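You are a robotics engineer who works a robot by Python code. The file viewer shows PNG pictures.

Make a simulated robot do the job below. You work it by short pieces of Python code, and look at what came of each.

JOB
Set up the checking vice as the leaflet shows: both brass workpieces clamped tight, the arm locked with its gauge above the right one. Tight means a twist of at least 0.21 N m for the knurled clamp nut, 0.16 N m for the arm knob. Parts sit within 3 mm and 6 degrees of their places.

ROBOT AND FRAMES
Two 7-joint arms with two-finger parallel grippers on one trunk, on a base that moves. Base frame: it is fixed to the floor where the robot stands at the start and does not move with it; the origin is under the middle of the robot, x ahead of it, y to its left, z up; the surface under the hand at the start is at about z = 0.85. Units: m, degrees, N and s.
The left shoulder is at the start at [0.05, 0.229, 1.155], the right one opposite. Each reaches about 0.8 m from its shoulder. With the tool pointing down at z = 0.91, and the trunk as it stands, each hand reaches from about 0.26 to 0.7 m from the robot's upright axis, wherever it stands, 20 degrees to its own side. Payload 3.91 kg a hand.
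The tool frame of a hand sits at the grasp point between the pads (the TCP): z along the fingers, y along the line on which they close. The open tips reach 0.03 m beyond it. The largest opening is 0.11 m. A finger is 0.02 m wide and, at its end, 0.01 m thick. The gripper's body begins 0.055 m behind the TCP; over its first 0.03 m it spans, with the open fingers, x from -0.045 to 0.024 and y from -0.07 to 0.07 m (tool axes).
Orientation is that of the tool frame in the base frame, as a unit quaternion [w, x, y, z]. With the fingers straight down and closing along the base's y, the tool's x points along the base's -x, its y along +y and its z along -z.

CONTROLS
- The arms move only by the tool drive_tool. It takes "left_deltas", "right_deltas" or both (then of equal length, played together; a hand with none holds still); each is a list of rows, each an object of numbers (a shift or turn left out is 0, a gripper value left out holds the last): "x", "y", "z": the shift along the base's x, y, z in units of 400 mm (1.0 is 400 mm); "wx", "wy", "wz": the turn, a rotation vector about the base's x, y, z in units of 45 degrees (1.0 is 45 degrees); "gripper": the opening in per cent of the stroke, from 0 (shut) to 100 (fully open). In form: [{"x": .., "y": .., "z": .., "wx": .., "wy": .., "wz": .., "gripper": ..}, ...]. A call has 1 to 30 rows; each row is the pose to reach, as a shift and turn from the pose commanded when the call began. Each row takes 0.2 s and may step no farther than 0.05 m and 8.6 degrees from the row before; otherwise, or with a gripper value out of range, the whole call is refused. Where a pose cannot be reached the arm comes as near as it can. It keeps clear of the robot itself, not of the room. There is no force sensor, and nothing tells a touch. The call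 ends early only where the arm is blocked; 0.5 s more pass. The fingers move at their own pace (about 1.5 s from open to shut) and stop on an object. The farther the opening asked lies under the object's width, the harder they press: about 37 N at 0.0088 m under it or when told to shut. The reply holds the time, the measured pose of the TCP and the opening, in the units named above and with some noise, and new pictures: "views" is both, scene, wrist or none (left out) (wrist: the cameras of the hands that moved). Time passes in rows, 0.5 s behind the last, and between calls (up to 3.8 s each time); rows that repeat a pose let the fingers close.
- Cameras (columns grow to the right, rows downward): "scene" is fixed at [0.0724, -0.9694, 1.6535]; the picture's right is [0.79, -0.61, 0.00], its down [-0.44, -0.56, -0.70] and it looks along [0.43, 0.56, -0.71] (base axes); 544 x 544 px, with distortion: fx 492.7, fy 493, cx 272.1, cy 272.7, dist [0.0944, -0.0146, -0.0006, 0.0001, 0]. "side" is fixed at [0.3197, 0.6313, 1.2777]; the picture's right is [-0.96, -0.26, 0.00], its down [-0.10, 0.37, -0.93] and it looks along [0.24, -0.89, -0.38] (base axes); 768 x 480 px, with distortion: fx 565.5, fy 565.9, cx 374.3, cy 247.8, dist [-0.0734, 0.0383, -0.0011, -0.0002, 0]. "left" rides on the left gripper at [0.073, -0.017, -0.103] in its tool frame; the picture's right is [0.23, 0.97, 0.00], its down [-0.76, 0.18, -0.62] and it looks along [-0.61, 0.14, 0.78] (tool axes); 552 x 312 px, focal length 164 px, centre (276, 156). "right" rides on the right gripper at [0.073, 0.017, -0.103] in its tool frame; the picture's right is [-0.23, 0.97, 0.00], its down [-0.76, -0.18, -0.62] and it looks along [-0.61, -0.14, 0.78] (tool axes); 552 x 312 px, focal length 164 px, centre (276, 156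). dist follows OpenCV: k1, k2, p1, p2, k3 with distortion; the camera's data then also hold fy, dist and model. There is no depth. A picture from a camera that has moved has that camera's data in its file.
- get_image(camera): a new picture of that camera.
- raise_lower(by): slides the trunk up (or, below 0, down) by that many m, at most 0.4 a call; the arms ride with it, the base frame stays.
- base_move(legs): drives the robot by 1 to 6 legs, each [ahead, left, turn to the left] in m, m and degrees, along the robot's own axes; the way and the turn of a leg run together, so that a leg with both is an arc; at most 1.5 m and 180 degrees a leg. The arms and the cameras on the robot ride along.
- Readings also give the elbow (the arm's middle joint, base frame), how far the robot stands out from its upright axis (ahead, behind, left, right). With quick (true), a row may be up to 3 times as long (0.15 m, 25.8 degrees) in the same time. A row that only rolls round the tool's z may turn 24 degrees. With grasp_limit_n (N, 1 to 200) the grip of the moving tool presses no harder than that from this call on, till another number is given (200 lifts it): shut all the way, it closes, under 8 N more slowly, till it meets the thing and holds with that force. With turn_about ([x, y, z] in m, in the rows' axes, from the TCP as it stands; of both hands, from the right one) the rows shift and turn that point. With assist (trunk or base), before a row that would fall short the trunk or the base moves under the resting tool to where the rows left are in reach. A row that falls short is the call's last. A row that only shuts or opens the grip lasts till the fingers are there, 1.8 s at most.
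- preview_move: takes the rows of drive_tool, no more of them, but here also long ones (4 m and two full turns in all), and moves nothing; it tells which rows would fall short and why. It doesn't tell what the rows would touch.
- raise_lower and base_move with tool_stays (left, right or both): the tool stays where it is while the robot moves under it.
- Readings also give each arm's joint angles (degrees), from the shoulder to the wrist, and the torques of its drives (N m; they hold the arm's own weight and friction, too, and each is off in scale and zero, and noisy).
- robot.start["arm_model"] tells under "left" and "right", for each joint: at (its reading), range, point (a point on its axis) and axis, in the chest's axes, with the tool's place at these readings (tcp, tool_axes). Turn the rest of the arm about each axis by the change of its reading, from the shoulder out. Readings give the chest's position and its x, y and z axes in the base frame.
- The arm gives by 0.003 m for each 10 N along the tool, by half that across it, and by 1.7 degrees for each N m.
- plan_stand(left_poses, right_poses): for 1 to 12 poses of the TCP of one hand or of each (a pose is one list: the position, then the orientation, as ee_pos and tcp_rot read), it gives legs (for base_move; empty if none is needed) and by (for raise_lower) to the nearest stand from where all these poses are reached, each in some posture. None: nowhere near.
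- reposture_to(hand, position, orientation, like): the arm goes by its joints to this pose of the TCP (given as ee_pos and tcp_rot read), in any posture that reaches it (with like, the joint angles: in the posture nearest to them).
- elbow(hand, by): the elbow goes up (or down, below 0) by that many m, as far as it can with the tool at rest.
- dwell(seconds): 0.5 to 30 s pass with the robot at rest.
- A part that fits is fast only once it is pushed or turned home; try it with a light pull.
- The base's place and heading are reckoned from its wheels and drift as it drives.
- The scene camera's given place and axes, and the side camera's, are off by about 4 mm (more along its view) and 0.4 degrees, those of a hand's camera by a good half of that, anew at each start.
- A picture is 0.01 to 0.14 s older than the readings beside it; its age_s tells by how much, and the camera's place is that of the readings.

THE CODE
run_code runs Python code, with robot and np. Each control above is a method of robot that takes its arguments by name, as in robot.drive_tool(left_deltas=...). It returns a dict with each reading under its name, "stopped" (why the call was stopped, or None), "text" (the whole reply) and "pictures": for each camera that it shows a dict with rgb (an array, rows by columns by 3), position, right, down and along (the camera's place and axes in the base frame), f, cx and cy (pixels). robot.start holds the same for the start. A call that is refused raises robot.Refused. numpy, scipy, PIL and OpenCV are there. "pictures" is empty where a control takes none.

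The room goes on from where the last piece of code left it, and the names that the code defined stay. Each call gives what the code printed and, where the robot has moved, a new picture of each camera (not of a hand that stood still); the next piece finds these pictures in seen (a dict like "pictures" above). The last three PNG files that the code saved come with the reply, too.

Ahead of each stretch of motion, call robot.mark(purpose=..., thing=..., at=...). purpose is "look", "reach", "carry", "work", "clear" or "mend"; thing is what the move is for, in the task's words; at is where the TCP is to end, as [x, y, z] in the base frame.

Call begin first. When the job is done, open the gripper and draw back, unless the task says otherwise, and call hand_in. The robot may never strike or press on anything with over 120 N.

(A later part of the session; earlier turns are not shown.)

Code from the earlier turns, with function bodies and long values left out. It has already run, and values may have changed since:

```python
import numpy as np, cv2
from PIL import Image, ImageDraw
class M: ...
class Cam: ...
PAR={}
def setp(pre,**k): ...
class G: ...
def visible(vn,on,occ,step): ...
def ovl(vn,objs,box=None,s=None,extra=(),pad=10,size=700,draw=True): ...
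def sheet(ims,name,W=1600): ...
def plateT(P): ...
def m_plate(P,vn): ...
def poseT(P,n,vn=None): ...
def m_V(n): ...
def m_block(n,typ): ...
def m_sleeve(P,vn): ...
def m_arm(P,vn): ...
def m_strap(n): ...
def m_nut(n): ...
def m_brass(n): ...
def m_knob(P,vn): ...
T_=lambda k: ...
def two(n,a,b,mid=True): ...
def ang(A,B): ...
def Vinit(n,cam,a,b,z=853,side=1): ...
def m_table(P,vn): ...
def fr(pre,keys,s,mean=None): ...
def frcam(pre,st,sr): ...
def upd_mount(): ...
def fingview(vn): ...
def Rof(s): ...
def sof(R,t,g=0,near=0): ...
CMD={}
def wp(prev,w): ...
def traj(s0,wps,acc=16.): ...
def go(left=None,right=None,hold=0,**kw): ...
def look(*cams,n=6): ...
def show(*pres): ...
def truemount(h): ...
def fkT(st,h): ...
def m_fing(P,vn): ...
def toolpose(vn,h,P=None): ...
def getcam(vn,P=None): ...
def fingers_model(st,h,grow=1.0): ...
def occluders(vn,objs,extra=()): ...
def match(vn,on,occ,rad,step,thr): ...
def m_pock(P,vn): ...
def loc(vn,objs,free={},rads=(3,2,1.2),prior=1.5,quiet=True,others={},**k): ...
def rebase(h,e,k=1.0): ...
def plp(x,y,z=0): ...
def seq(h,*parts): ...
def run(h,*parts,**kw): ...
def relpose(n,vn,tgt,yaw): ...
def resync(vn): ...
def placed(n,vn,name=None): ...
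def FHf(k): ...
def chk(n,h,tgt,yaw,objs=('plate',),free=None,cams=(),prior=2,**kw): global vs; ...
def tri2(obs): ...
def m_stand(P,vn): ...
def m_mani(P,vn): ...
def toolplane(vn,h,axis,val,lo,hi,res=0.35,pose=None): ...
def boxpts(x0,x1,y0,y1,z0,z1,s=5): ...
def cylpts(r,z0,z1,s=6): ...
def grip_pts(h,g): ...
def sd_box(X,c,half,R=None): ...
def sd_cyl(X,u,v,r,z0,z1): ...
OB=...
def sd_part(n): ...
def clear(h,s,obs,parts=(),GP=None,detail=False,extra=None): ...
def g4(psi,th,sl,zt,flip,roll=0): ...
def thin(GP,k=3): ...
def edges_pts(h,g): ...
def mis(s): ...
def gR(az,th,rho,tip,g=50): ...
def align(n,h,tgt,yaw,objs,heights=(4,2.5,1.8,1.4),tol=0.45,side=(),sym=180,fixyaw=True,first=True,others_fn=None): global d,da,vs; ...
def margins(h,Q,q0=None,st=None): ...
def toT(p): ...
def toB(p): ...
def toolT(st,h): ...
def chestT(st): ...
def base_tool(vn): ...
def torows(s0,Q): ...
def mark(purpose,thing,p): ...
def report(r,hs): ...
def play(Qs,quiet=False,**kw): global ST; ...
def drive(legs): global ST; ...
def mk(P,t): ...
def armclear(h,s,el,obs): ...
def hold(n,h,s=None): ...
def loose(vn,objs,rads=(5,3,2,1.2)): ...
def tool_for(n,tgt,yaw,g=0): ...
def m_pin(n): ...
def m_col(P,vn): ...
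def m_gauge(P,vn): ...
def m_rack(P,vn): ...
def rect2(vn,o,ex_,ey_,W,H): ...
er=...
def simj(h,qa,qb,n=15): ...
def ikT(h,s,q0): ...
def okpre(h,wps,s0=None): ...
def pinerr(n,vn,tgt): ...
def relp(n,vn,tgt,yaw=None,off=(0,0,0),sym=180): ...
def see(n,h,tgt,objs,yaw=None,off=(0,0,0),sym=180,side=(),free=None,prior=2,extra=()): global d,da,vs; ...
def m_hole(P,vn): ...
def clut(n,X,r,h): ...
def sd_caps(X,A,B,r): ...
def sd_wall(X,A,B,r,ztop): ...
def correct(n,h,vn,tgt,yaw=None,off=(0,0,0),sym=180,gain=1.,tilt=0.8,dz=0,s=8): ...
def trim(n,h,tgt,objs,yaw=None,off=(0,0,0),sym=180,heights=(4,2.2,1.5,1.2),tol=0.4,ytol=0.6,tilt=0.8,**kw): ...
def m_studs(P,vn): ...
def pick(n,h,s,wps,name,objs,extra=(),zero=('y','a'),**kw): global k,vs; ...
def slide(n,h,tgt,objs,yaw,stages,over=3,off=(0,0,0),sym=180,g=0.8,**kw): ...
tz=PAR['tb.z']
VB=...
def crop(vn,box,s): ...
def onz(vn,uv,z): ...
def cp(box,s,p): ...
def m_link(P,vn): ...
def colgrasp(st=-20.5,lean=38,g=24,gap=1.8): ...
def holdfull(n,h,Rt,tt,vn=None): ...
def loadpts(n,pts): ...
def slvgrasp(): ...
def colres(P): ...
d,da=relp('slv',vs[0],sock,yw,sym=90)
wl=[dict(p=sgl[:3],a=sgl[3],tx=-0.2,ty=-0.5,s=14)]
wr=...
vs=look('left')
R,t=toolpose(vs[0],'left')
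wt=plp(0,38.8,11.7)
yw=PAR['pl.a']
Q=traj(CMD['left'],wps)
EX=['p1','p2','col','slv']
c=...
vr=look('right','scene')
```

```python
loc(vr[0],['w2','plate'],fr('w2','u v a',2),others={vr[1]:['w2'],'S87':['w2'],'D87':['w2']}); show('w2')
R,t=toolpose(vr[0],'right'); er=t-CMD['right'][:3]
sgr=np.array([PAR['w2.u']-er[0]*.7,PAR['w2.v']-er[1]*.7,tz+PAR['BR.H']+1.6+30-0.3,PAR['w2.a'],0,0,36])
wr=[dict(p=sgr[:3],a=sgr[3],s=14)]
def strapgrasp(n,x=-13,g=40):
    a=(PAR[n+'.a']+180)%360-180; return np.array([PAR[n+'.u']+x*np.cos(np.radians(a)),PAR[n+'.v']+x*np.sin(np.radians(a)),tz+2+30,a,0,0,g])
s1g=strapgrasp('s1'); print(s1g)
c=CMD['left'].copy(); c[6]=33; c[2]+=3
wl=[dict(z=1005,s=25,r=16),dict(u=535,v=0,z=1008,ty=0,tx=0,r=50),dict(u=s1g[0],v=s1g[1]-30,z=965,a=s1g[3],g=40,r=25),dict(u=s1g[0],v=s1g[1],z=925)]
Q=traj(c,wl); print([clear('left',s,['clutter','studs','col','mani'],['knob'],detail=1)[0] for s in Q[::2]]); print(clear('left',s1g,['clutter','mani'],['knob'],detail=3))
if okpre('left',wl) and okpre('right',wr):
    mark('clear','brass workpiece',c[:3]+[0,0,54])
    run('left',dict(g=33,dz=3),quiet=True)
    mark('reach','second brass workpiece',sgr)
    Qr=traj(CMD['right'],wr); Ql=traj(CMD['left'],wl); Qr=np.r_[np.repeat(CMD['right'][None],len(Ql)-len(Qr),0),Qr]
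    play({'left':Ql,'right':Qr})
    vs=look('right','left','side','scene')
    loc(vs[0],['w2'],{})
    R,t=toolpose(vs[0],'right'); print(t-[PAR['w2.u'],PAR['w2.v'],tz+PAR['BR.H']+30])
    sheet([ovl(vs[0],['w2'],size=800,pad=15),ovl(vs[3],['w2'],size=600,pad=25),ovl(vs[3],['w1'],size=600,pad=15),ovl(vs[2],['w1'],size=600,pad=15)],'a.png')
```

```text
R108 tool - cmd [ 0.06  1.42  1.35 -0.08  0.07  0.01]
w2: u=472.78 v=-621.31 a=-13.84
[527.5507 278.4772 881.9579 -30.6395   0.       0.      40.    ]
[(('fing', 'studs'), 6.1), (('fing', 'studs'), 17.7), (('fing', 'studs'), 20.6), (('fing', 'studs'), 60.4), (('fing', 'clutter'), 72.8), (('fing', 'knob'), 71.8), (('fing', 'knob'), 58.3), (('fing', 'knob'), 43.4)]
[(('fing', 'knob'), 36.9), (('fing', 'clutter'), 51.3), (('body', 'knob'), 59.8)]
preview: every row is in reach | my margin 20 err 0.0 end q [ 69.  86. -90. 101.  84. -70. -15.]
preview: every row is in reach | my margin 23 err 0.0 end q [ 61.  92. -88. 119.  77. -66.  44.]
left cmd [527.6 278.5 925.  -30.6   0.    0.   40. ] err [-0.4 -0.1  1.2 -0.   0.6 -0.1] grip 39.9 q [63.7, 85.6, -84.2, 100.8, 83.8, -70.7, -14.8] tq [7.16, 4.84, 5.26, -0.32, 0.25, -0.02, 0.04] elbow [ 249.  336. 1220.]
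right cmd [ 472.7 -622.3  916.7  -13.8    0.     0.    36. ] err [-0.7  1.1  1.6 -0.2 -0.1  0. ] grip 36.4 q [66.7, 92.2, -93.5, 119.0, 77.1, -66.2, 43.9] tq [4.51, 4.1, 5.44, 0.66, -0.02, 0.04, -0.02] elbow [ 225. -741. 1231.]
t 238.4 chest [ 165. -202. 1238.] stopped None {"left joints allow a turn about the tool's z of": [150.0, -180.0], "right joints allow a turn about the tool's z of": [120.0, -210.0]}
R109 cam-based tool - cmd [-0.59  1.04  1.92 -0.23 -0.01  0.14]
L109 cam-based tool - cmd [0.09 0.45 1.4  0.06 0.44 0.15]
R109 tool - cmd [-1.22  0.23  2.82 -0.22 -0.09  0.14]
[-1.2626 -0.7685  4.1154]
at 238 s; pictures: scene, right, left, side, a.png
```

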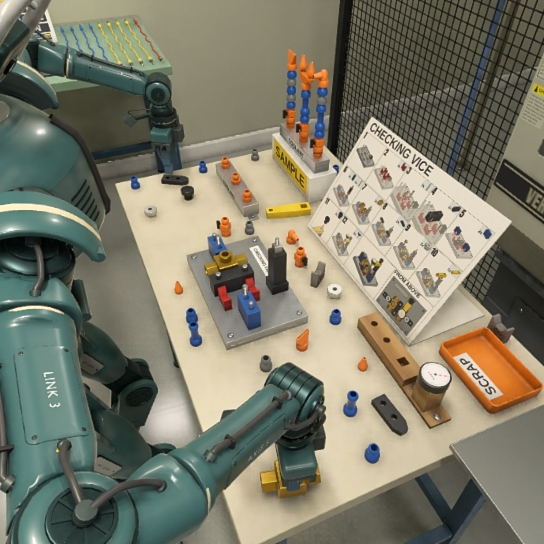

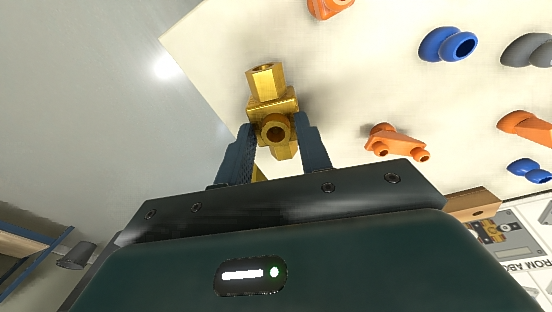

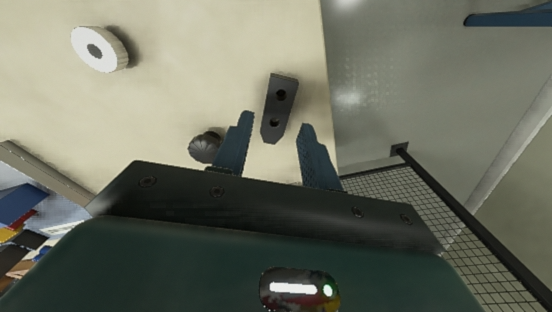

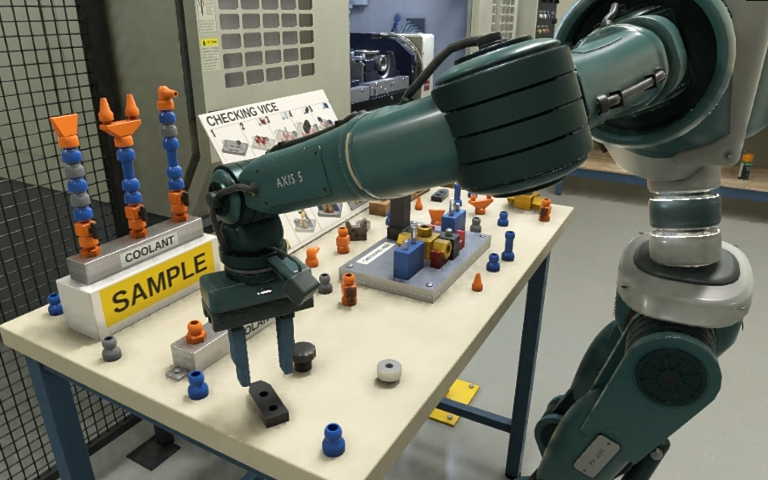

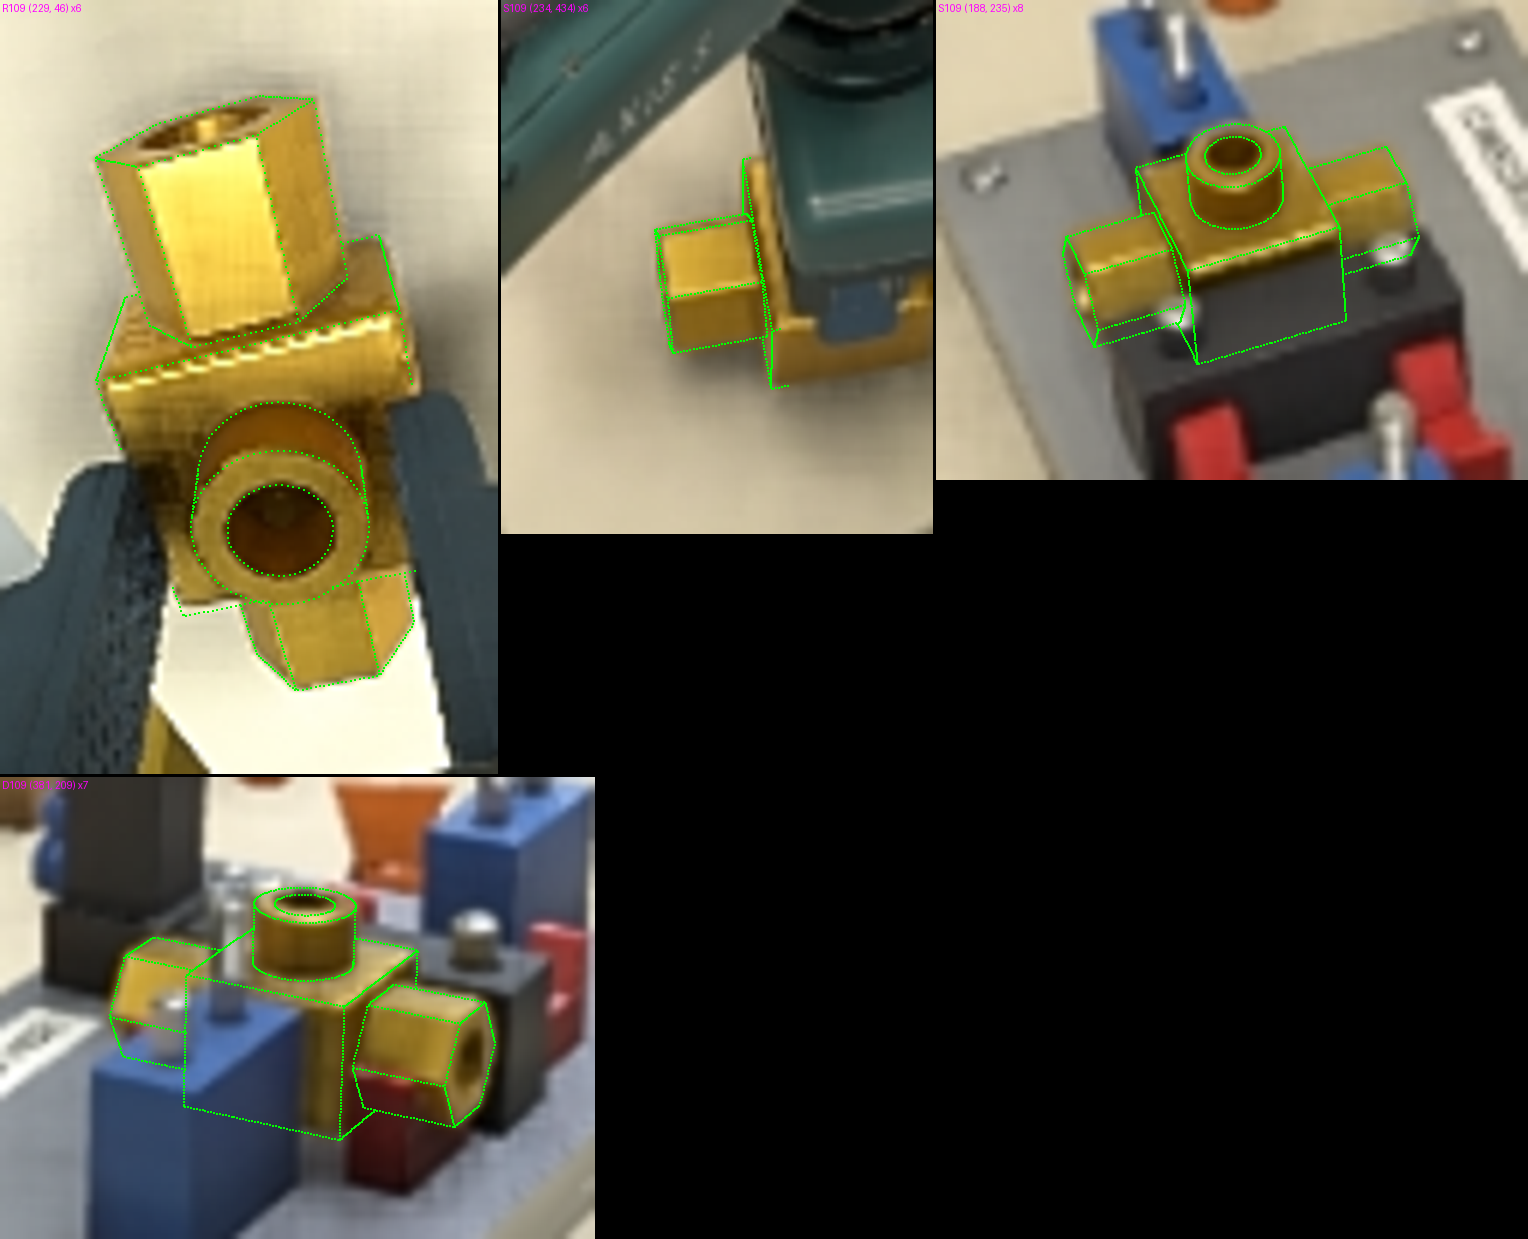

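```python
vL109=vs[1]
run('right',[dict(du=1,dv=0.5,dz=-2.2,s=4)],dict(g=0,n=2))
vs=look('right'); loc(vs[0],['w2'],{})
R,t=toolpose(vs[0],'right'); k=holdfull('w2','right',R,t); PAR[k+'.y']=0; show(k); resync(vs[0])
wt=plp(0,-38.8,12.8); yw=PAR['pl.a']
st_=tool_for('w2',plp(0,-39.2,53),yw); print(st_,CMD['right'])
wps=[dict(z=1000,s=28,r=40),dict(u=505,v=-470,z=1046,a=-6,r=40,s=40),dict(u=st_[0],v=st_[1]-3,z=1046,a=st_[3],ty=st_[4],tx=st_[5],r=22,s=36),dict(p=st_[:3],s=16)]
lp=loadpts('w2',np.r_[boxpts(-22,22,-22,22,0,35),boxpts(-46,46,-16,16,3,31)])
Q=traj(CMD['right'],wps); cl=[clear('right',s,['clutter','studs','col'],['b2','fen'],extra=lp,detail=1)[0] for s in Q]; print(cl[::2])
if min(c_[1] for c_ in cl)>6 and okpre('right',wps):
    mark('carry','second brass workpiece',wt+[0,0,66])
    run('right',wps)
    VW1=VB+['w1']
    see('w2','right',wt,VW1,yw,free=FHf(k),extra=EX); show(k)
    sheet([ovl(vs[0],['w2']+VW1,box=(130,10,420,190),extra=['p1','p2'],s=4)],'a.png')
```

```text
right cmd [ 473.7 -621.8  914.5  -13.8    0.     0.     0. ] err [-1.3  0.7  2.6 -0.2 -0.1  0. ] grip 25.6 q [66.5, 91.8, -93.6, 118.8, 76.8, -65.9, 44.2] tq [5.19, 4.59, 5.53, 0.93, 0.08, -0.02, -0.03] elbow [ 225. -742. 1232.]
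t 239.2 chest [ 165. -202. 1238.] stopped None {"right joints allow a turn about the tool's z of": [120.0, -210.0]}
R110 cam-based tool - cmd [-0.71  1.14  2.53 -0.24 -0.01  0.14]
R110 tool - cmd [-1.25  0.68  2.16 -0.23 -0.1   0.14]
hw2_110: x=-0.22 y=0.00 z=66.66 ty=0.10 tx=0.14 a=0.22
[ 530.8989 -237.7825  992.3846   -0.4054   -0.0957    0.1398    0.    ] [ 472.488  -621.1266  916.622   -13.8445    0.        0.        0.    ]
[(('load', 'clutter'), 32.6), (('load', 'clutter'), 31.6), (('load', 'clutter'), 50.5), (('load', 'clutter'), 79.8), (('load', 'studs'), 80.4), (('load', 'studs'), 36.4), (('load', 'studs'), 23.6), (('load', 'studs'), 15.5), (('load', 'b2'), 9.3)]
preview: every row is in reach | my margin 13 err 0.0 end q [  91.   23. -101.  112.   86.  -80.   90.]
right cmd [ 530.9 -237.8  992.4   -0.4   -0.1    0.1    0. ] err [ 2.3 -0.6 -0.3 -0.2  0.2 -0.3] grip 25.6 q [78.3, 24.0, -88.4, 111.9, 79.0, -91.0, 88.7] tq [15.07, 0.37, 8.96, 1.73, 0.14, -0.07, -0.02] elbow [ 502. -538. 1179.]
t 243.1 chest [ 166. -202. 1239.] stopped None {"right joints allow a turn about the tool's z of": [90.0, -260.0]}
R111 cam-based tool - cmd [ 1.76  0.51 -1.06 -0.32  0.27 -0.07]
R111 tool - cmd [ 2.36 -0.67 -1.08 -0.42  0.14 -0.16]
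   w2 minus target [ 1.51 -1.35 39.97] yaw -0.52 up axis [0.51 0.11]
hw2_110: x=0.46 y=-0.10 z=65.81 ty=0.46 tx=0.09 a=0.12
at 243 s; pictures: scene, right, side, a.png
```

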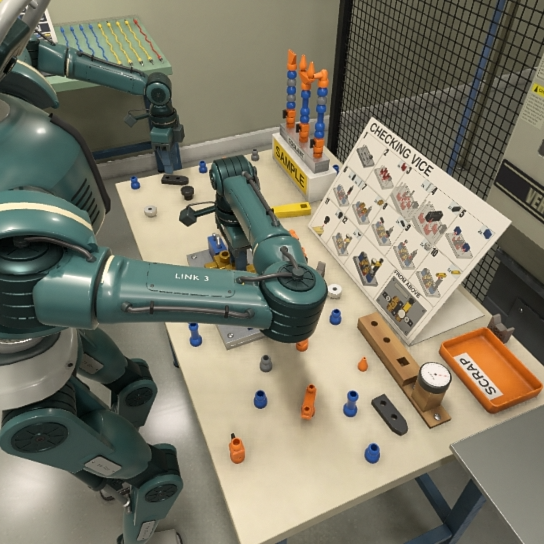

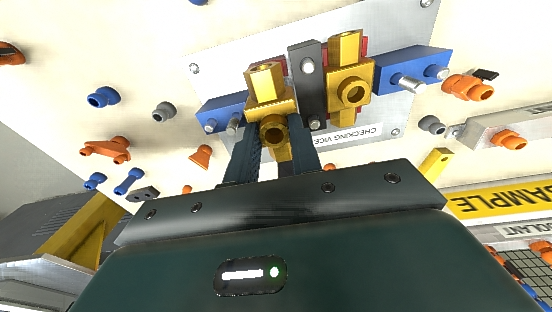

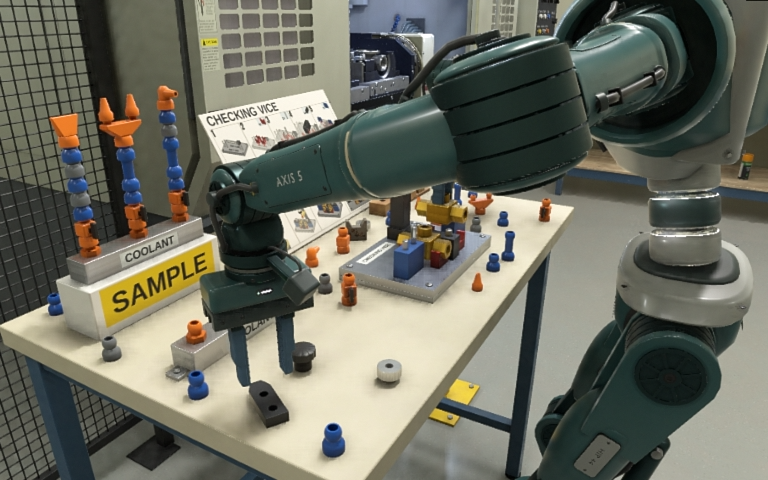

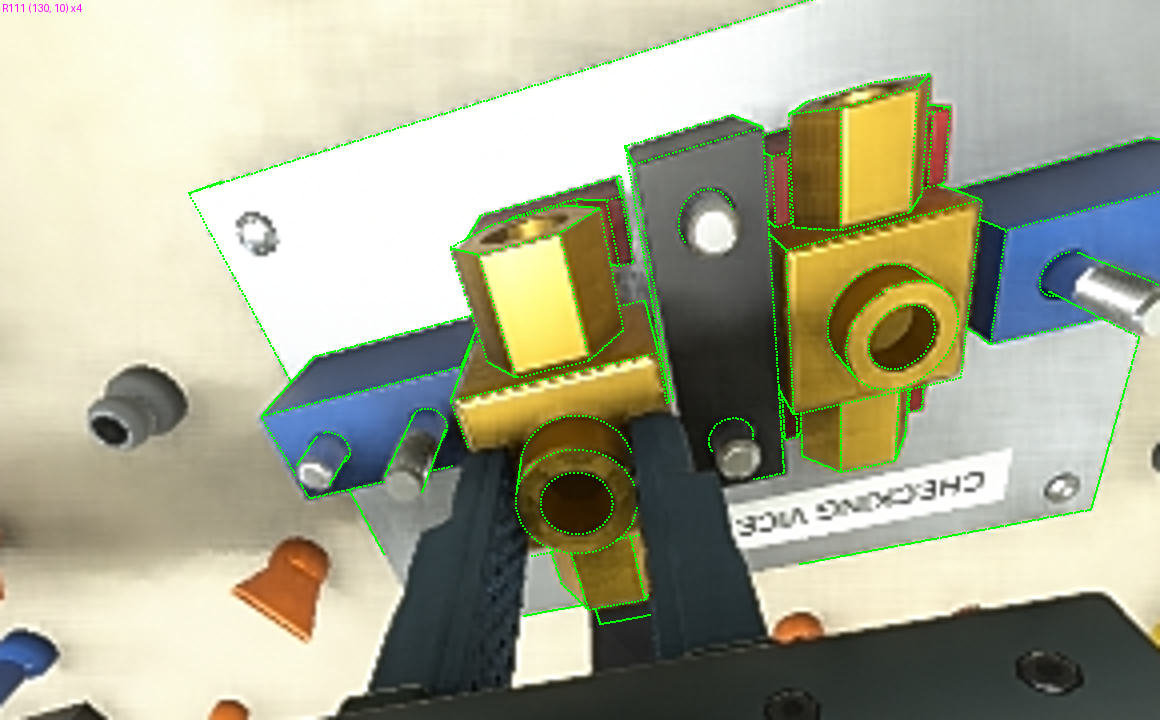

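```python
w=correct('w2','right',vs[0],wt+[0,-1.2,0],yw,gain=0.7,tilt=0.8,dz=-8,s=8); w['vc']=8
run('right',[w,dict(dz=22-d[2]+8,s=7)],quiet=True)
see('w2','right',wt,VW1,yw,extra=EX)
if abs(d[0])<1.3 and abs(d[1])<2.6 and d[2]<24.5:
    c=-d[:2]*0.7*(np.abs(d[:2])>0.4)
    run('right',[dict(du=c[0],dv=c[1],dz=-3,s=5,vc=5),dict(dz=-d[2]+3-2.5,s=6)])
    see('w2','right',wt,VW1,yw,side=('side',),prior=3,extra=EX)
sheet([ovl(vs[0],['w2']+VW1,box=(130,10,420,190),extra=['p1','p2'],s=4)],'a.png')
```

```text
R112 cam-based tool - cmd [ 1.24 -0.   -0.6   0.09  0.02  0.04]
R112 tool - cmd [ 1.6  -1.07 -1.33 -0.35 -0.04  0.06]
   w2 minus target [-0.09 -1.39 21.75] yaw 0.07 up axis [-0.08 -0.2 ]
right cmd [ 529.4 -236.8  950.2    0.1   -0.5    0.2    0. ] err [ 2.1 -0.3  1.8  0.2  0.1  0.1] grip 25.6 q [74.3, 23.9, -91.6, 110.8, 73.3, -87.5, 87.5] tq [11.68, -0.69, 6.08, 1.36, -0.15, 0.19, -0.02] elbow [ 497. -536. 1160.]
t 245.3 chest [ 165. -202. 1239.] stopped None {"right joints allow a turn about the tool's z of": [100.0, -260.0]}
R113 cam-based tool - cmd [ 2.04 -0.04  1.98  0.12  0.24 -0.05]
R113 tool - cmd [ 1.28 -1.03  1.48  0.08  0.19  0.09]
   w2 minus target [-0.69 -0.36  0.32] yaw 0.51 up axis [ 0.15 -0.22]
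at 245 s; pictures: scene, right, side, a.png
```

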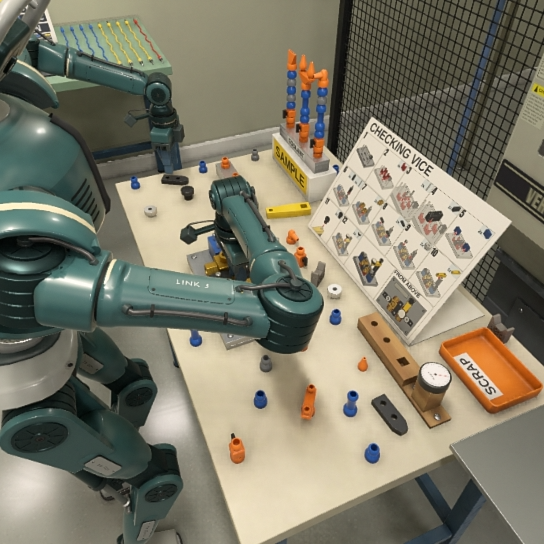

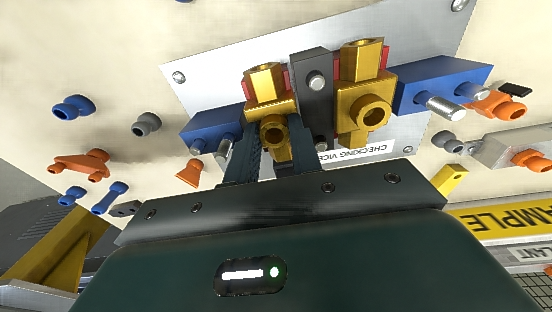

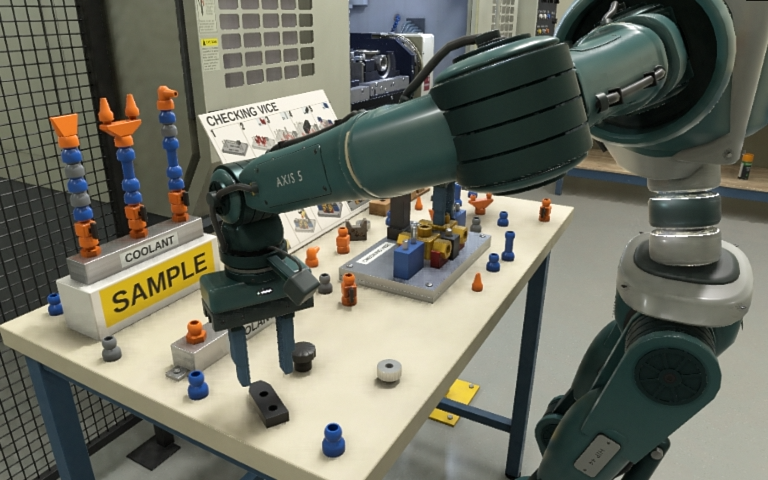

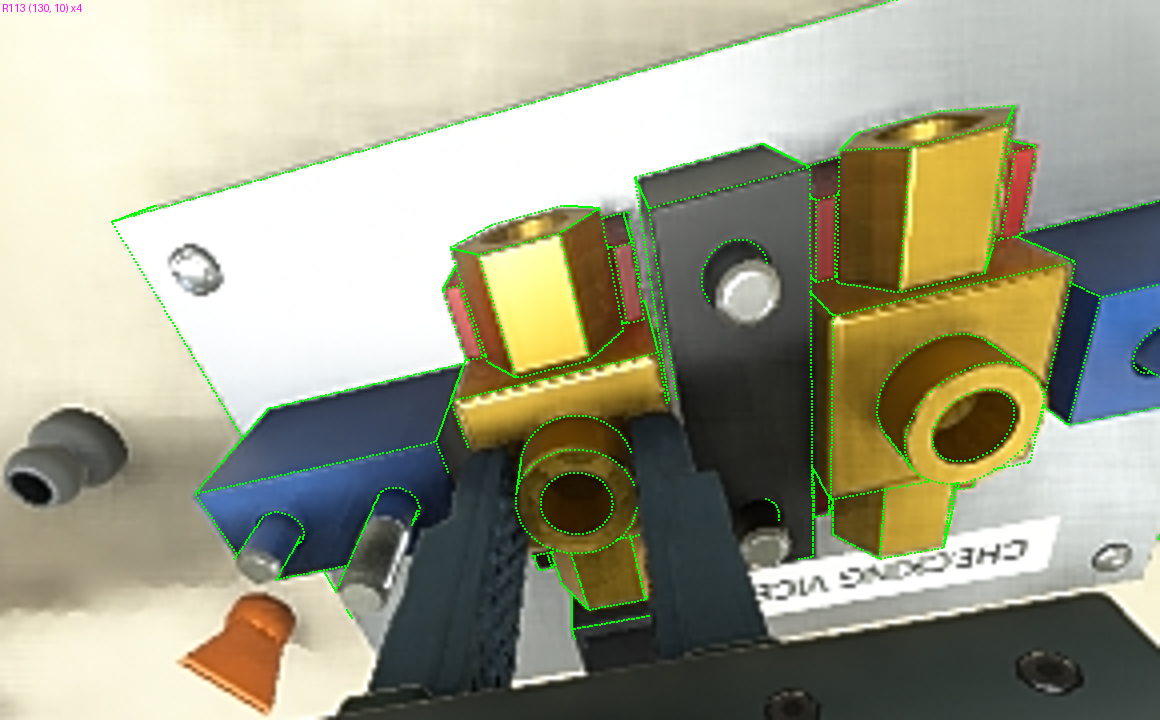

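```python
placed('w2',vs[0]); PAR['w2p.z']=22.7+12.5
vl=look('left','side','scene')
loc(vl[0],['s1','knob','n1','plate'],{**fr('s1','u v a',2),**fr('knob','u v',2),**fr('n1','u v',2)},others={vl[1]:['s1','knob','n1'],vl[2]:['s1','knob','n1']}); show('s1'); show('knob'); show('n1'); show('STR'); show('NUT'); show('KN'); show('s2')
def rollgrasp(n,x=-13,roll=7,g=36,gap=1.3):
    s=strapgrasp(n,x,g); tip=s[:3].copy(); tip[2]=tz+gap+(g/2+10)*np.sin(np.radians(abs(roll))); s[5]=roll; s[:3]=tip-30*Rof(s)[:,2]; return s
OB['ga']=lambda X:sd_cyl(X,PAR['ga.u'],PAR['ga.v'],23.5,tz,941)
for roll in (0,-7,7):
    s=rollgrasp('s2',roll=roll); print(roll,s,clear('right',s,['ga','clutter','table','rack'],detail=4))
sheet([ovl(vl[0],['s1'],size=700,pad=15),ovl(vl[1],['s1'],size=500,pad=15),ovl(vl[0],['n1'],size=500),ovl(vl[1],['n1'],size=400),ovl(vl[1],['knob'],size=400)],'a.png')
```

```text
w2p: u=530.54 v=-237.58 z=35.88 a=0.33
L114 cam-based tool - cmd [0.22 0.25 1.69 0.1  0.46 0.21]
L114 tool - cmd [ 0.1  -0.93  2.05 -0.01  0.47  0.15]
s1: u=538.55 v=272.08 a=329.61
knob: u=542.76 v=188.00
n1: u=432.32 v=154.32
STR: x0=44.91 x1=14.45 x2=28.60 w0=27.57 w1=13.74 H=12.79 r=4.95 r2=4.89 d=29.96
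NUT: R=15.58 h0=6.40 H=19.11 r=4.58
KN: r=11.62 h0=18.31 R=17.47 h1=28.00
s2: u=683.67 v=-596.12 a=-85.11
0 [ 682.5588 -583.1692  881.2579  -85.1094    0.        0.       36.    ] [(('body', 'ga'), -5.7), (('fing', 'table'), 1.3), (('fing', 'ga'), 13.6), (('body', 'rack'), 15.3)]
-7 [ 686.2015 -582.8575  884.4466  -85.1094    0.       -7.       36.    ] [(('body', 'ga'), -9.5), (('fing', 'table'), 1.2), (('fing', 'ga'), 3.6), (('fing', 'rack'), 10.6)]
7 [ 678.916  -583.4809  884.4466  -85.1094    0.        7.       36.    ] [(('fing', 'table'), 1.2), (('body', 'ga'), 5.6), (('fing', 'clutter'), 15.6), (('fing', 'ga'), 16.9)]
at 245 s; pictures: a.png
```

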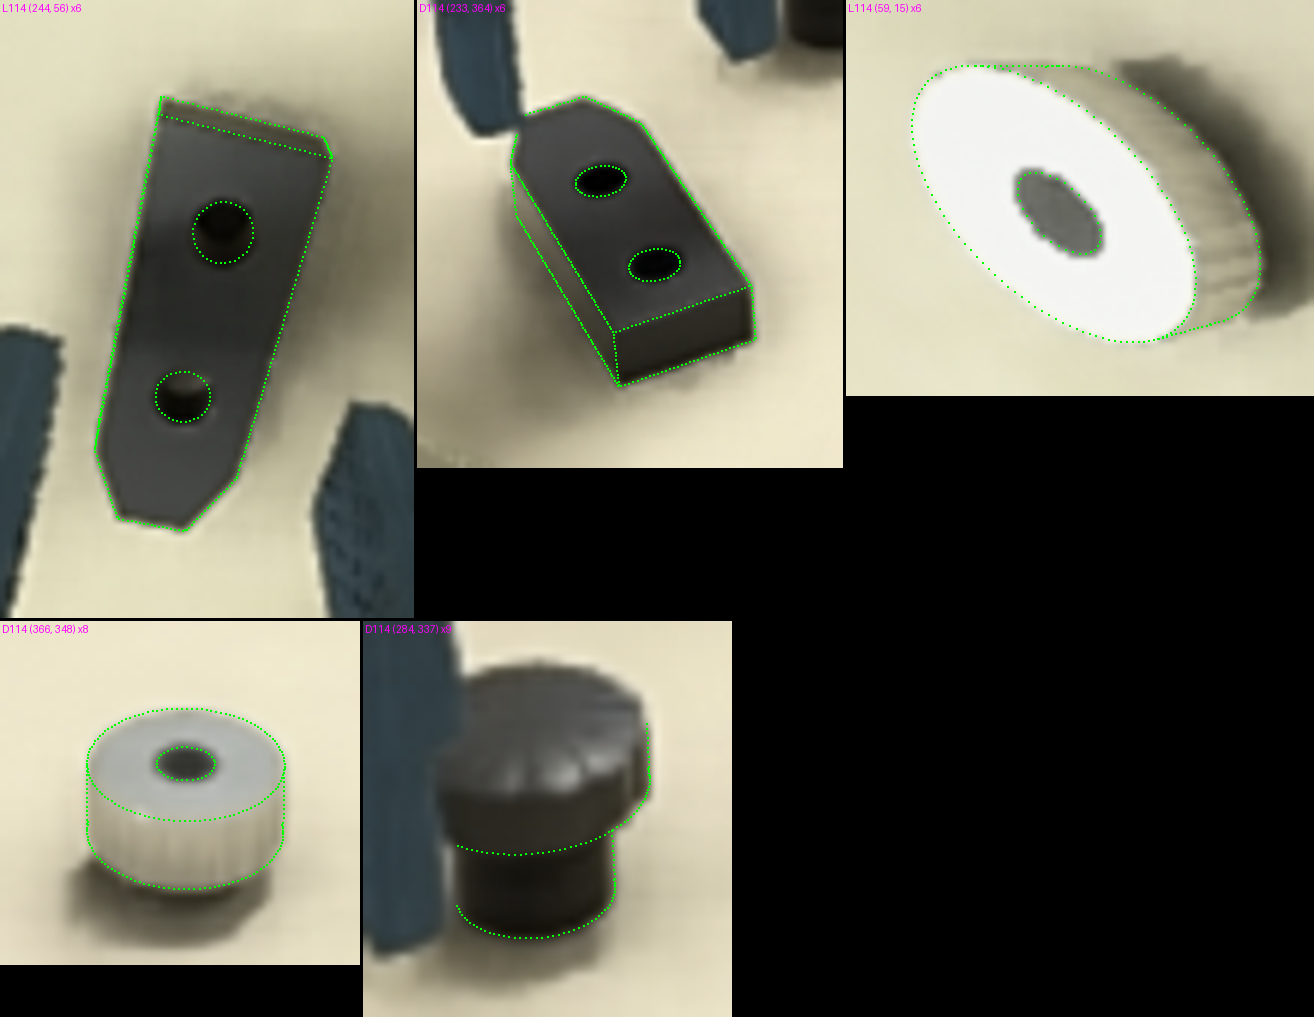

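```python
s2g=rollgrasp('s2'); s1g=strapgrasp('s1'); s1g[:3]+=[0,0.6,-1.6]
wl=[dict(p=s1g[:3],a=s1g[3],ty=-0.4,s=14)]
c=CMD['right'].copy(); c[6]=33; c[2]+=2
wr=[dict(z=1005,s=25,r=16),dict(u=560,v=-380,z=1008,a=-28,ty=0,r=50),dict(u=s2g[0]-10,v=s2g[1]+15,z=975,a=s2g[3]+4,tx=7,g=36,r=20),dict(u=s2g[0],v=s2g[1],z=s2g[2]+42,a=s2g[3])]
Q=traj(c,wr); print([clear('right',s,['clutter','studs','col','ga','leaflet'],detail=1)[0] for s in Q[::2]])
if okpre('left',wl) and okpre('right',wr):
    mark('clear','second brass workpiece',c[:3]+[0,0,54])
    run('right',dict(g=33,dz=2),quiet=True)
    mark('reach','black strap',s1g)
    Qr=traj(CMD['right'],wr); Ql=traj(CMD['left'],wl); Ql=np.r_[np.repeat(CMD['left'][None],len(Qr)-len(Ql),0),Ql]
    play({'left':Ql,'right':Qr})
    vs=look('left','right','side','scene')
    loc(vs[0],['s1','knob','n1'],{})
    R,t=toolpose(vs[0],'left'); print(t-strapgrasp('s1')[:3])
    loc(vs[1],['s2','rack','ga'],fr('s2','u v a',2),others={'S109':['s2'],'R71':['s2']}); show('s2')
    sheet([ovl(vs[0],['s1'],size=600,pad=25),ovl(vs[2],['s1'],size=600,pad=25),ovl(vs[1],['s2','rack','ga'],size=1000),ovl(vs[3],['w1','w2'],size=500)],'a.png')
```

```text
[(('fing', 'studs'), 7.2), (('fing', 'studs'), 18.8), (('fing', 'studs'), 20.8), (('fing', 'studs'), 60.9), (('fing', 'clutter'), 77.9), (('fing', 'clutter'), 55.8), (('fing', 'clutter'), 34.7), (('fing', 'clutter'), 19.3), (('fing', 'ga'), 16.9)]
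preview: every row is in reach | my margin 44 err 0.0 end q [ 56.  82. -83.  97.  82. -63. -15.]
preview: every row is in reach | my margin 26 err 0.0 end q [ 72.  60. -87.  84.  80. -70. 110.]
left cmd [527.3 279.3 880.4 -30.4  -0.4   0.   40. ] err [-1.8  0.2  1.2 -0.1  0.5 -0. ] grip 39.9 q [62.2, 82.6, -90.1, 97.1, 82.4, -63.2, -14.6] tq [7.69, 5.86, 5.24, -0.44, 0.25, 0.0, 0.05] elbow [ 265.  330. 1209.]
right cmd [ 678.9 -583.5  926.4  -85.1    0.     7.    36. ] err [ 1.4 -1.1 -1.6  0.2  0.  -0. ] grip 35.6 q [69.8, 59.5, -83.5, 82.7, 78.8, -71.3, 109.4] tq [11.94, 3.09, 6.55, 0.65, -0.09, 0.22, -0.01] elbow [ 382. -683. 1180.]
t 249.8 chest [ 166. -203. 1238.] stopped None {"left joints allow a turn about the tool's z of": [150.0, -180.0], "right joints allow a turn about the tool's z of": [60.0, -280.0]}
L115 cam-based tool - cmd [-0.79 -0.33  0.83 -0.19  0.53  0.13]
R115 cam-based tool - cmd [ 1.89 -0.53 -1.73  0.19  0.05  0.06]
L115 tool - cmd [-0.71 -1.05  1.29 -0.22  0.54  0.15]
[-0.7051 -0.4452 -0.3103]
R115 tool - cmd [ 2.09 -1.05 -2.83  0.12  0.14  0.2 ]
s2: u=683.68 v=-596.17 a=-85.19
at 250 s; pictures: scene, right, left, side, a.png
```

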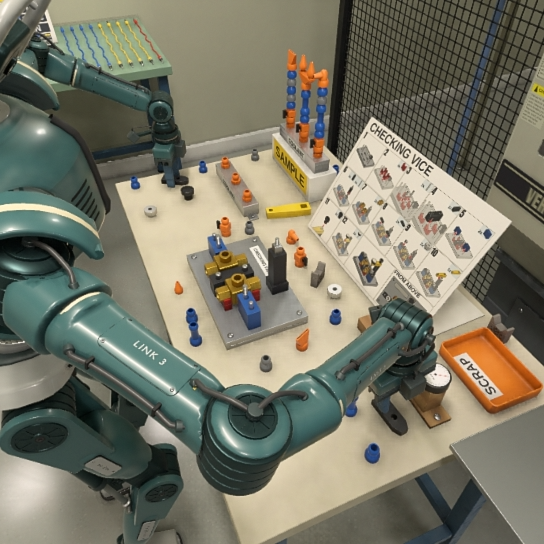

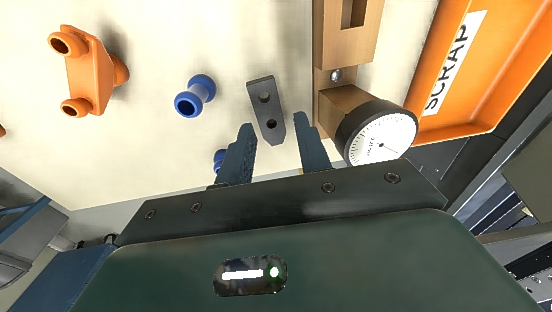

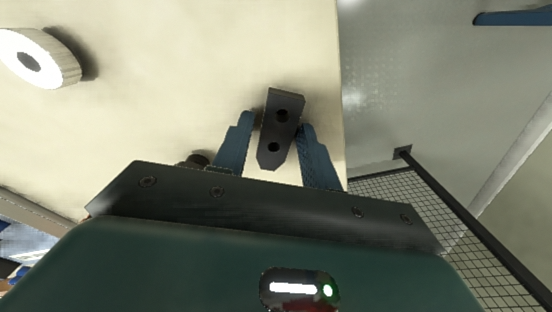

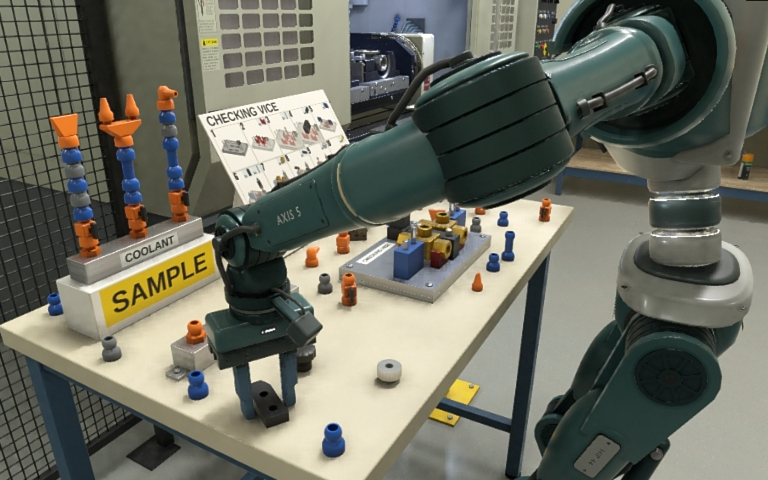

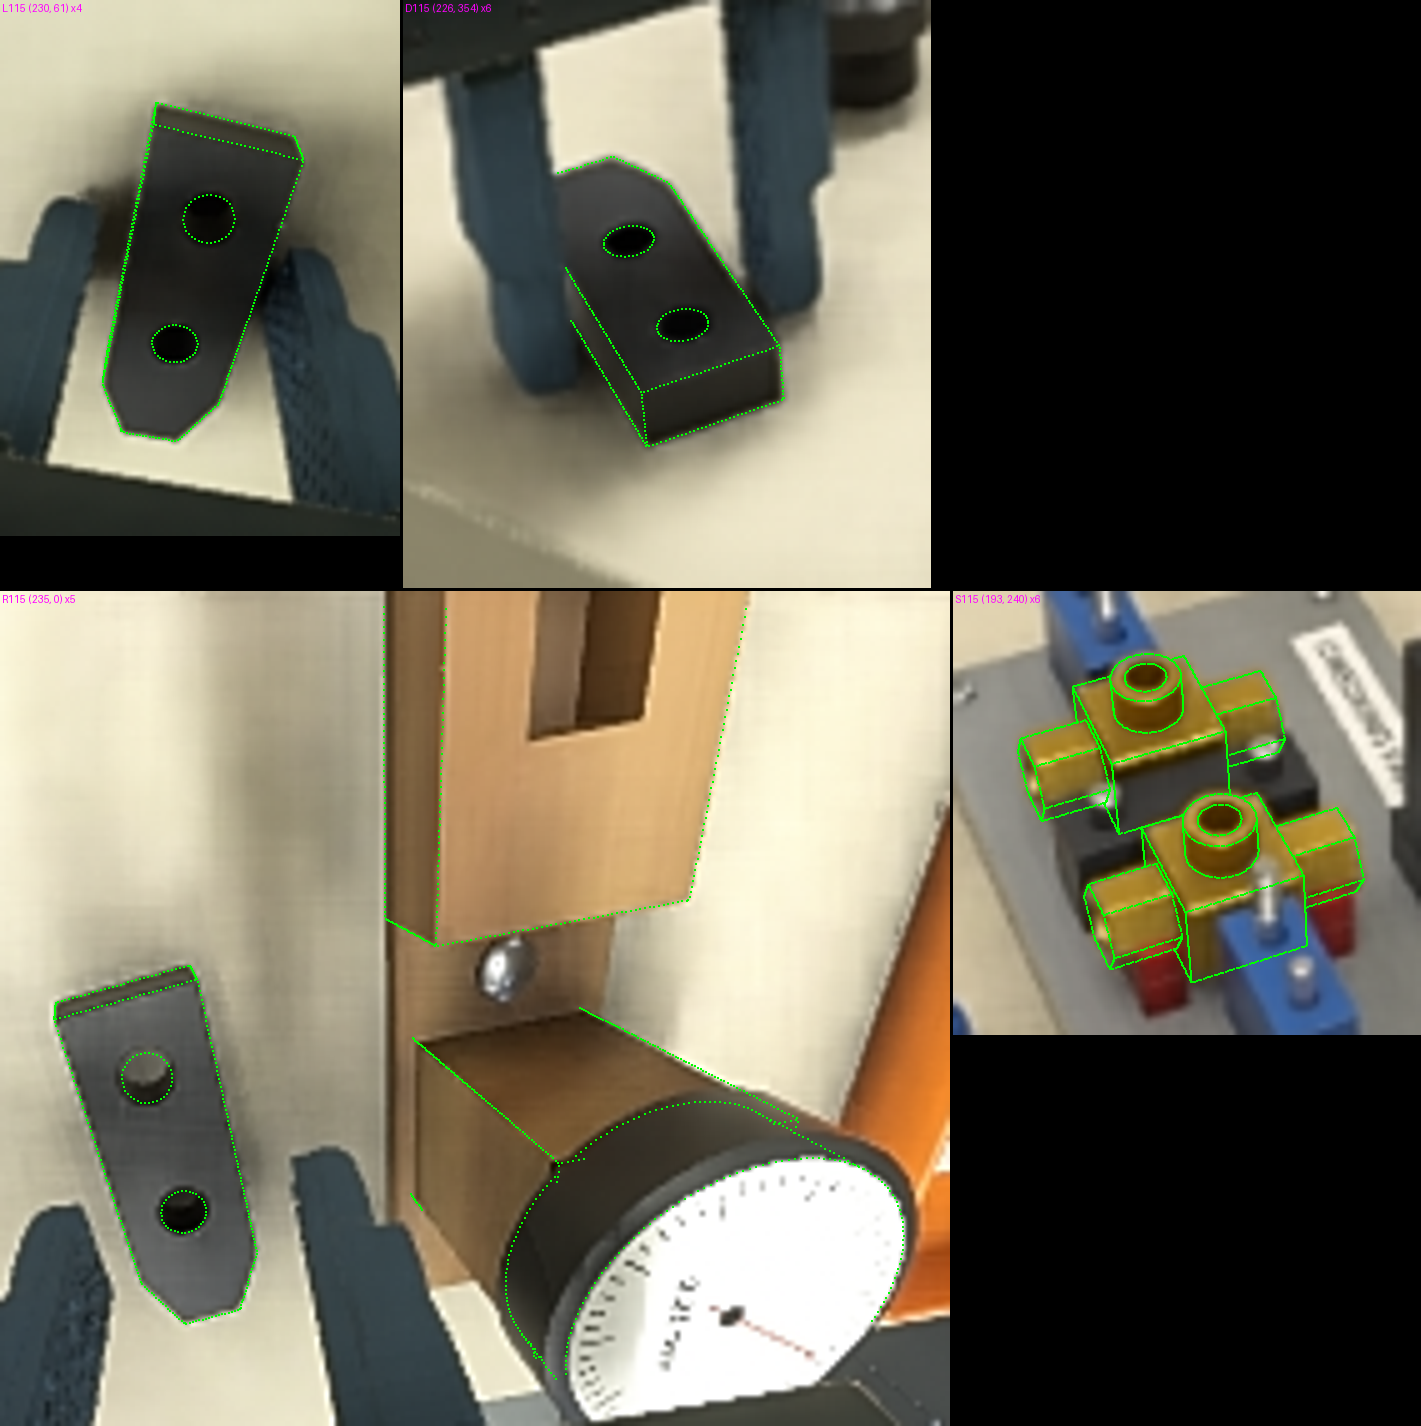

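```python
vR115=vs[1]
run('left',dict(g=0,n=2))
vs=look('left','side'); loc(vs[0],['s1','n1'],fr('s1','u v a',.7),others={vs[1]:['s1']}); show('s1')
R,t=toolpose(vs[0],'left'); k=holdfull('s1','left',R,t); show(k); resync(vs[0])
tg=plp(0,83,82); yw=PAR['pl.a']-90
st_=tool_for('s1',tg+[0,0,11],yw); print(st_,CMD['left'])
wps=[dict(z=965,s=30,r=40),dict(u=530,v=60,z=1010,a=-68,r=50,s=42),dict(u=st_[0],v=st_[1],z=st_[2]+7,a=st_[3],ty=st_[4],tx=st_[5],r=6),dict(z=st_[2],s=10)]
lp=loadpts('s1',boxpts(-45,29,-14,14,0,13))
Q=traj(CMD['left'],wps); cl=[clear('left',s,['clutter','studs','col'],['knob'],extra=lp,detail=1)[0] for s in Q]; print(cl[::2])
if min(c_[1] for c_ in cl)>6 and okpre('left',wps):
    mark('carry','black strap',plp(0,96,79))
    run('left',wps)
    VW2=VB+['w1','w2']
    see('s1','left',tg,VW2,yw,sym=360,side=('side',),free=FHf(k),extra=EX); show(k)
    sheet([ovl(vs[0],['s1']+VW2,box=(180,10,420,190),extra=['p1','p2'],s=4),ovl(vs[1],['s1','studs'],size=500,pad=15)],'a.png')
```

```text
left cmd [527.3 279.3 880.4 -30.4  -0.4   0.    0. ] err [-1.7  0.3  1.4 -0.1  0.5  0.1] grip 27.6 q [62.2, 82.7, -90.0, 97.1, 82.4, -63.2, -14.6] tq [7.31, 5.0, 5.02, -0.77, 0.36, 0.0, -0.04] elbow [ 265.  330. 1209.]
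t 250.5 chest [ 166. -203. 1238.] stopped None {"left joints allow a turn about the tool's z of": [150.0, -180.0]}
L116 cam-based tool - cmd [-0.62 -0.17  1.   -0.18  0.5   0.18]
L116 tool - cmd [-0.77 -1.2   1.62 -0.21  0.5   0.21]
s1: u=537.97 v=271.21 a=329.31
hs1_116: x=-13.36 y=-0.19 z=32.00 ty=-0.10 tx=0.21 a=-0.08
[ 531.7106 -102.1193  997.7436  -90.0964    0.0979    0.2065    0.    ] [526.5614 278.0482 881.9803 -30.3912  -0.4      0.       0.    ]
[(('load', 'knob'), 38.8), (('load', 'knob'), 50.6), (('load', 'knob'), 69.4), (('load', 'knob'), 85.6), (('load', 'clutter'), 68.8), (('load', 'studs'), 33.8), (('load', 'studs'), 17.0)]
preview: every row is in reach | my margin 19 err 0.0 end q [ 87.  35. -97. 119.  84. -84.  -7.]
left cmd [ 531.7 -102.1  997.7  -90.1    0.1    0.2    0. ] err [ 0.2  2.3 -0.   0.3  0.6  0.2] grip 27.6 q [78.3, 35.4, -86.6, 118.8, 79.5, -92.3, -7.2] tq [12.41, 0.13, 5.74, -0.11, 0.29, 0.06, 0.02] elbow [ 472.  192. 1179.]
t 253.8 chest [ 165. -202. 1233.] stopped None {"left joints allow a turn about the tool's z of": [160.0, -180.0]}
L117 cam-based tool - cmd [ 0.57  2.59 -1.26  0.22  0.59  0.24]
L117 tool - cmd [ 0.09  2.16 -1.31  0.21  0.51  0.38]
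   s1 minus target [-0.31  3.48  8.7 ] yaw 0.96 up axis [-0.57 -1.38]
hs1_116: x=-12.33 y=-0.86 z=32.88 ty=0.77 tx=0.01 a=0.66
at 254 s; pictures: scene, left, side, a.png
```

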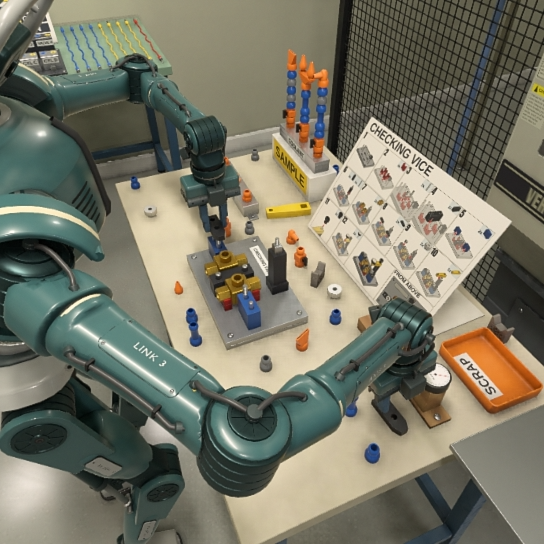

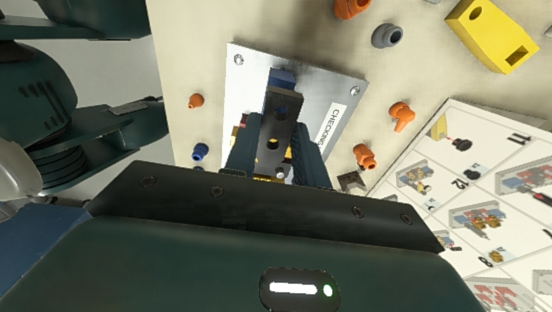

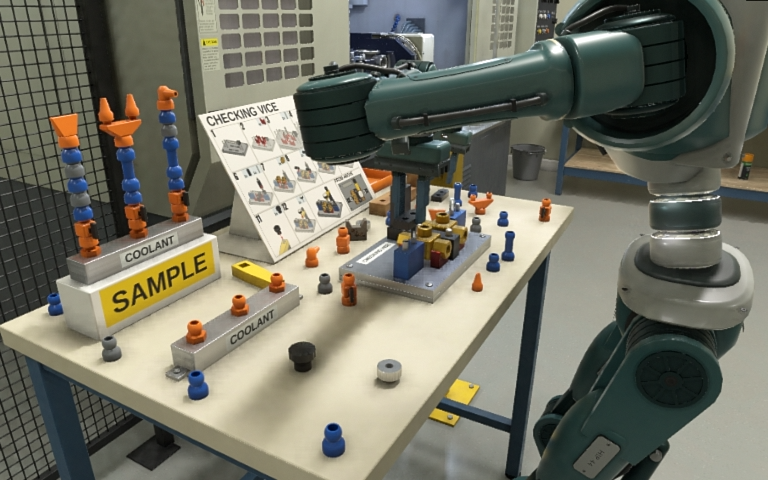

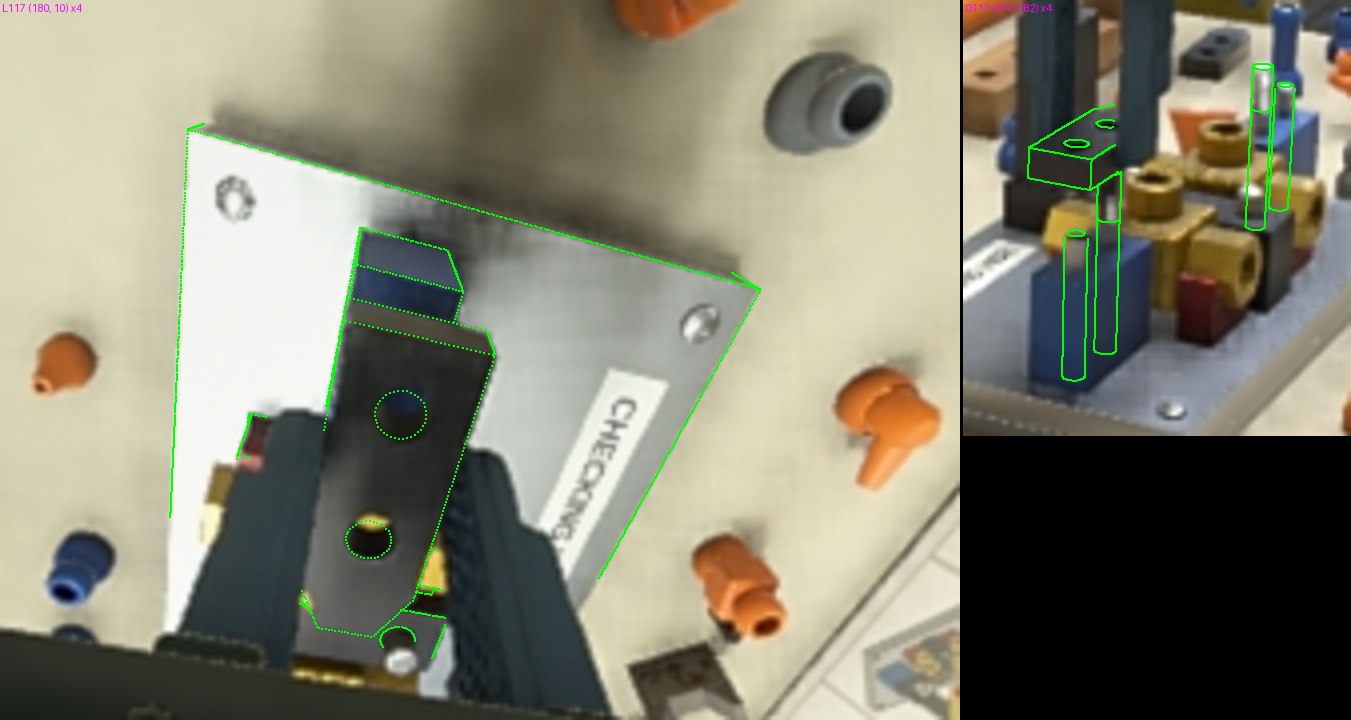

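```python
setp(k,x=-13.36,y=-0.19,z=32.0,ty=-0.10,tx=0.21,a=-0.08)
def gam(vn,box,s,g=0.6):
    im=np.asarray(crop(vn,box,s)).astype(float)/255; return Image.fromarray((np.clip(im**g*1.3,0,1)*255).astype(np.uint8))
bx=(245,78,315,178)
sheet([ovl('L116',['s1'],box=bx,s=7),ovl(vs[0],['s1'],box=bx,s=7),gam('L116',bx,7),gam(vs[0],bx,7)],'a.png',W=2000)
loc(vs[0],VW2,{},extra=EX+['s1'],prior=2); d,da=relp('s1',vs[0],tg,yw,sym=360)
```

```text
L117 tool - cmd [ 0.59  2.16 -0.84  0.19  0.54  0.2 ]
   s1 minus target [ 0.75  2.46 10.03] yaw 0.19 up axis [-0.2  -0.54]
at 254 s; pictures: a.png
```

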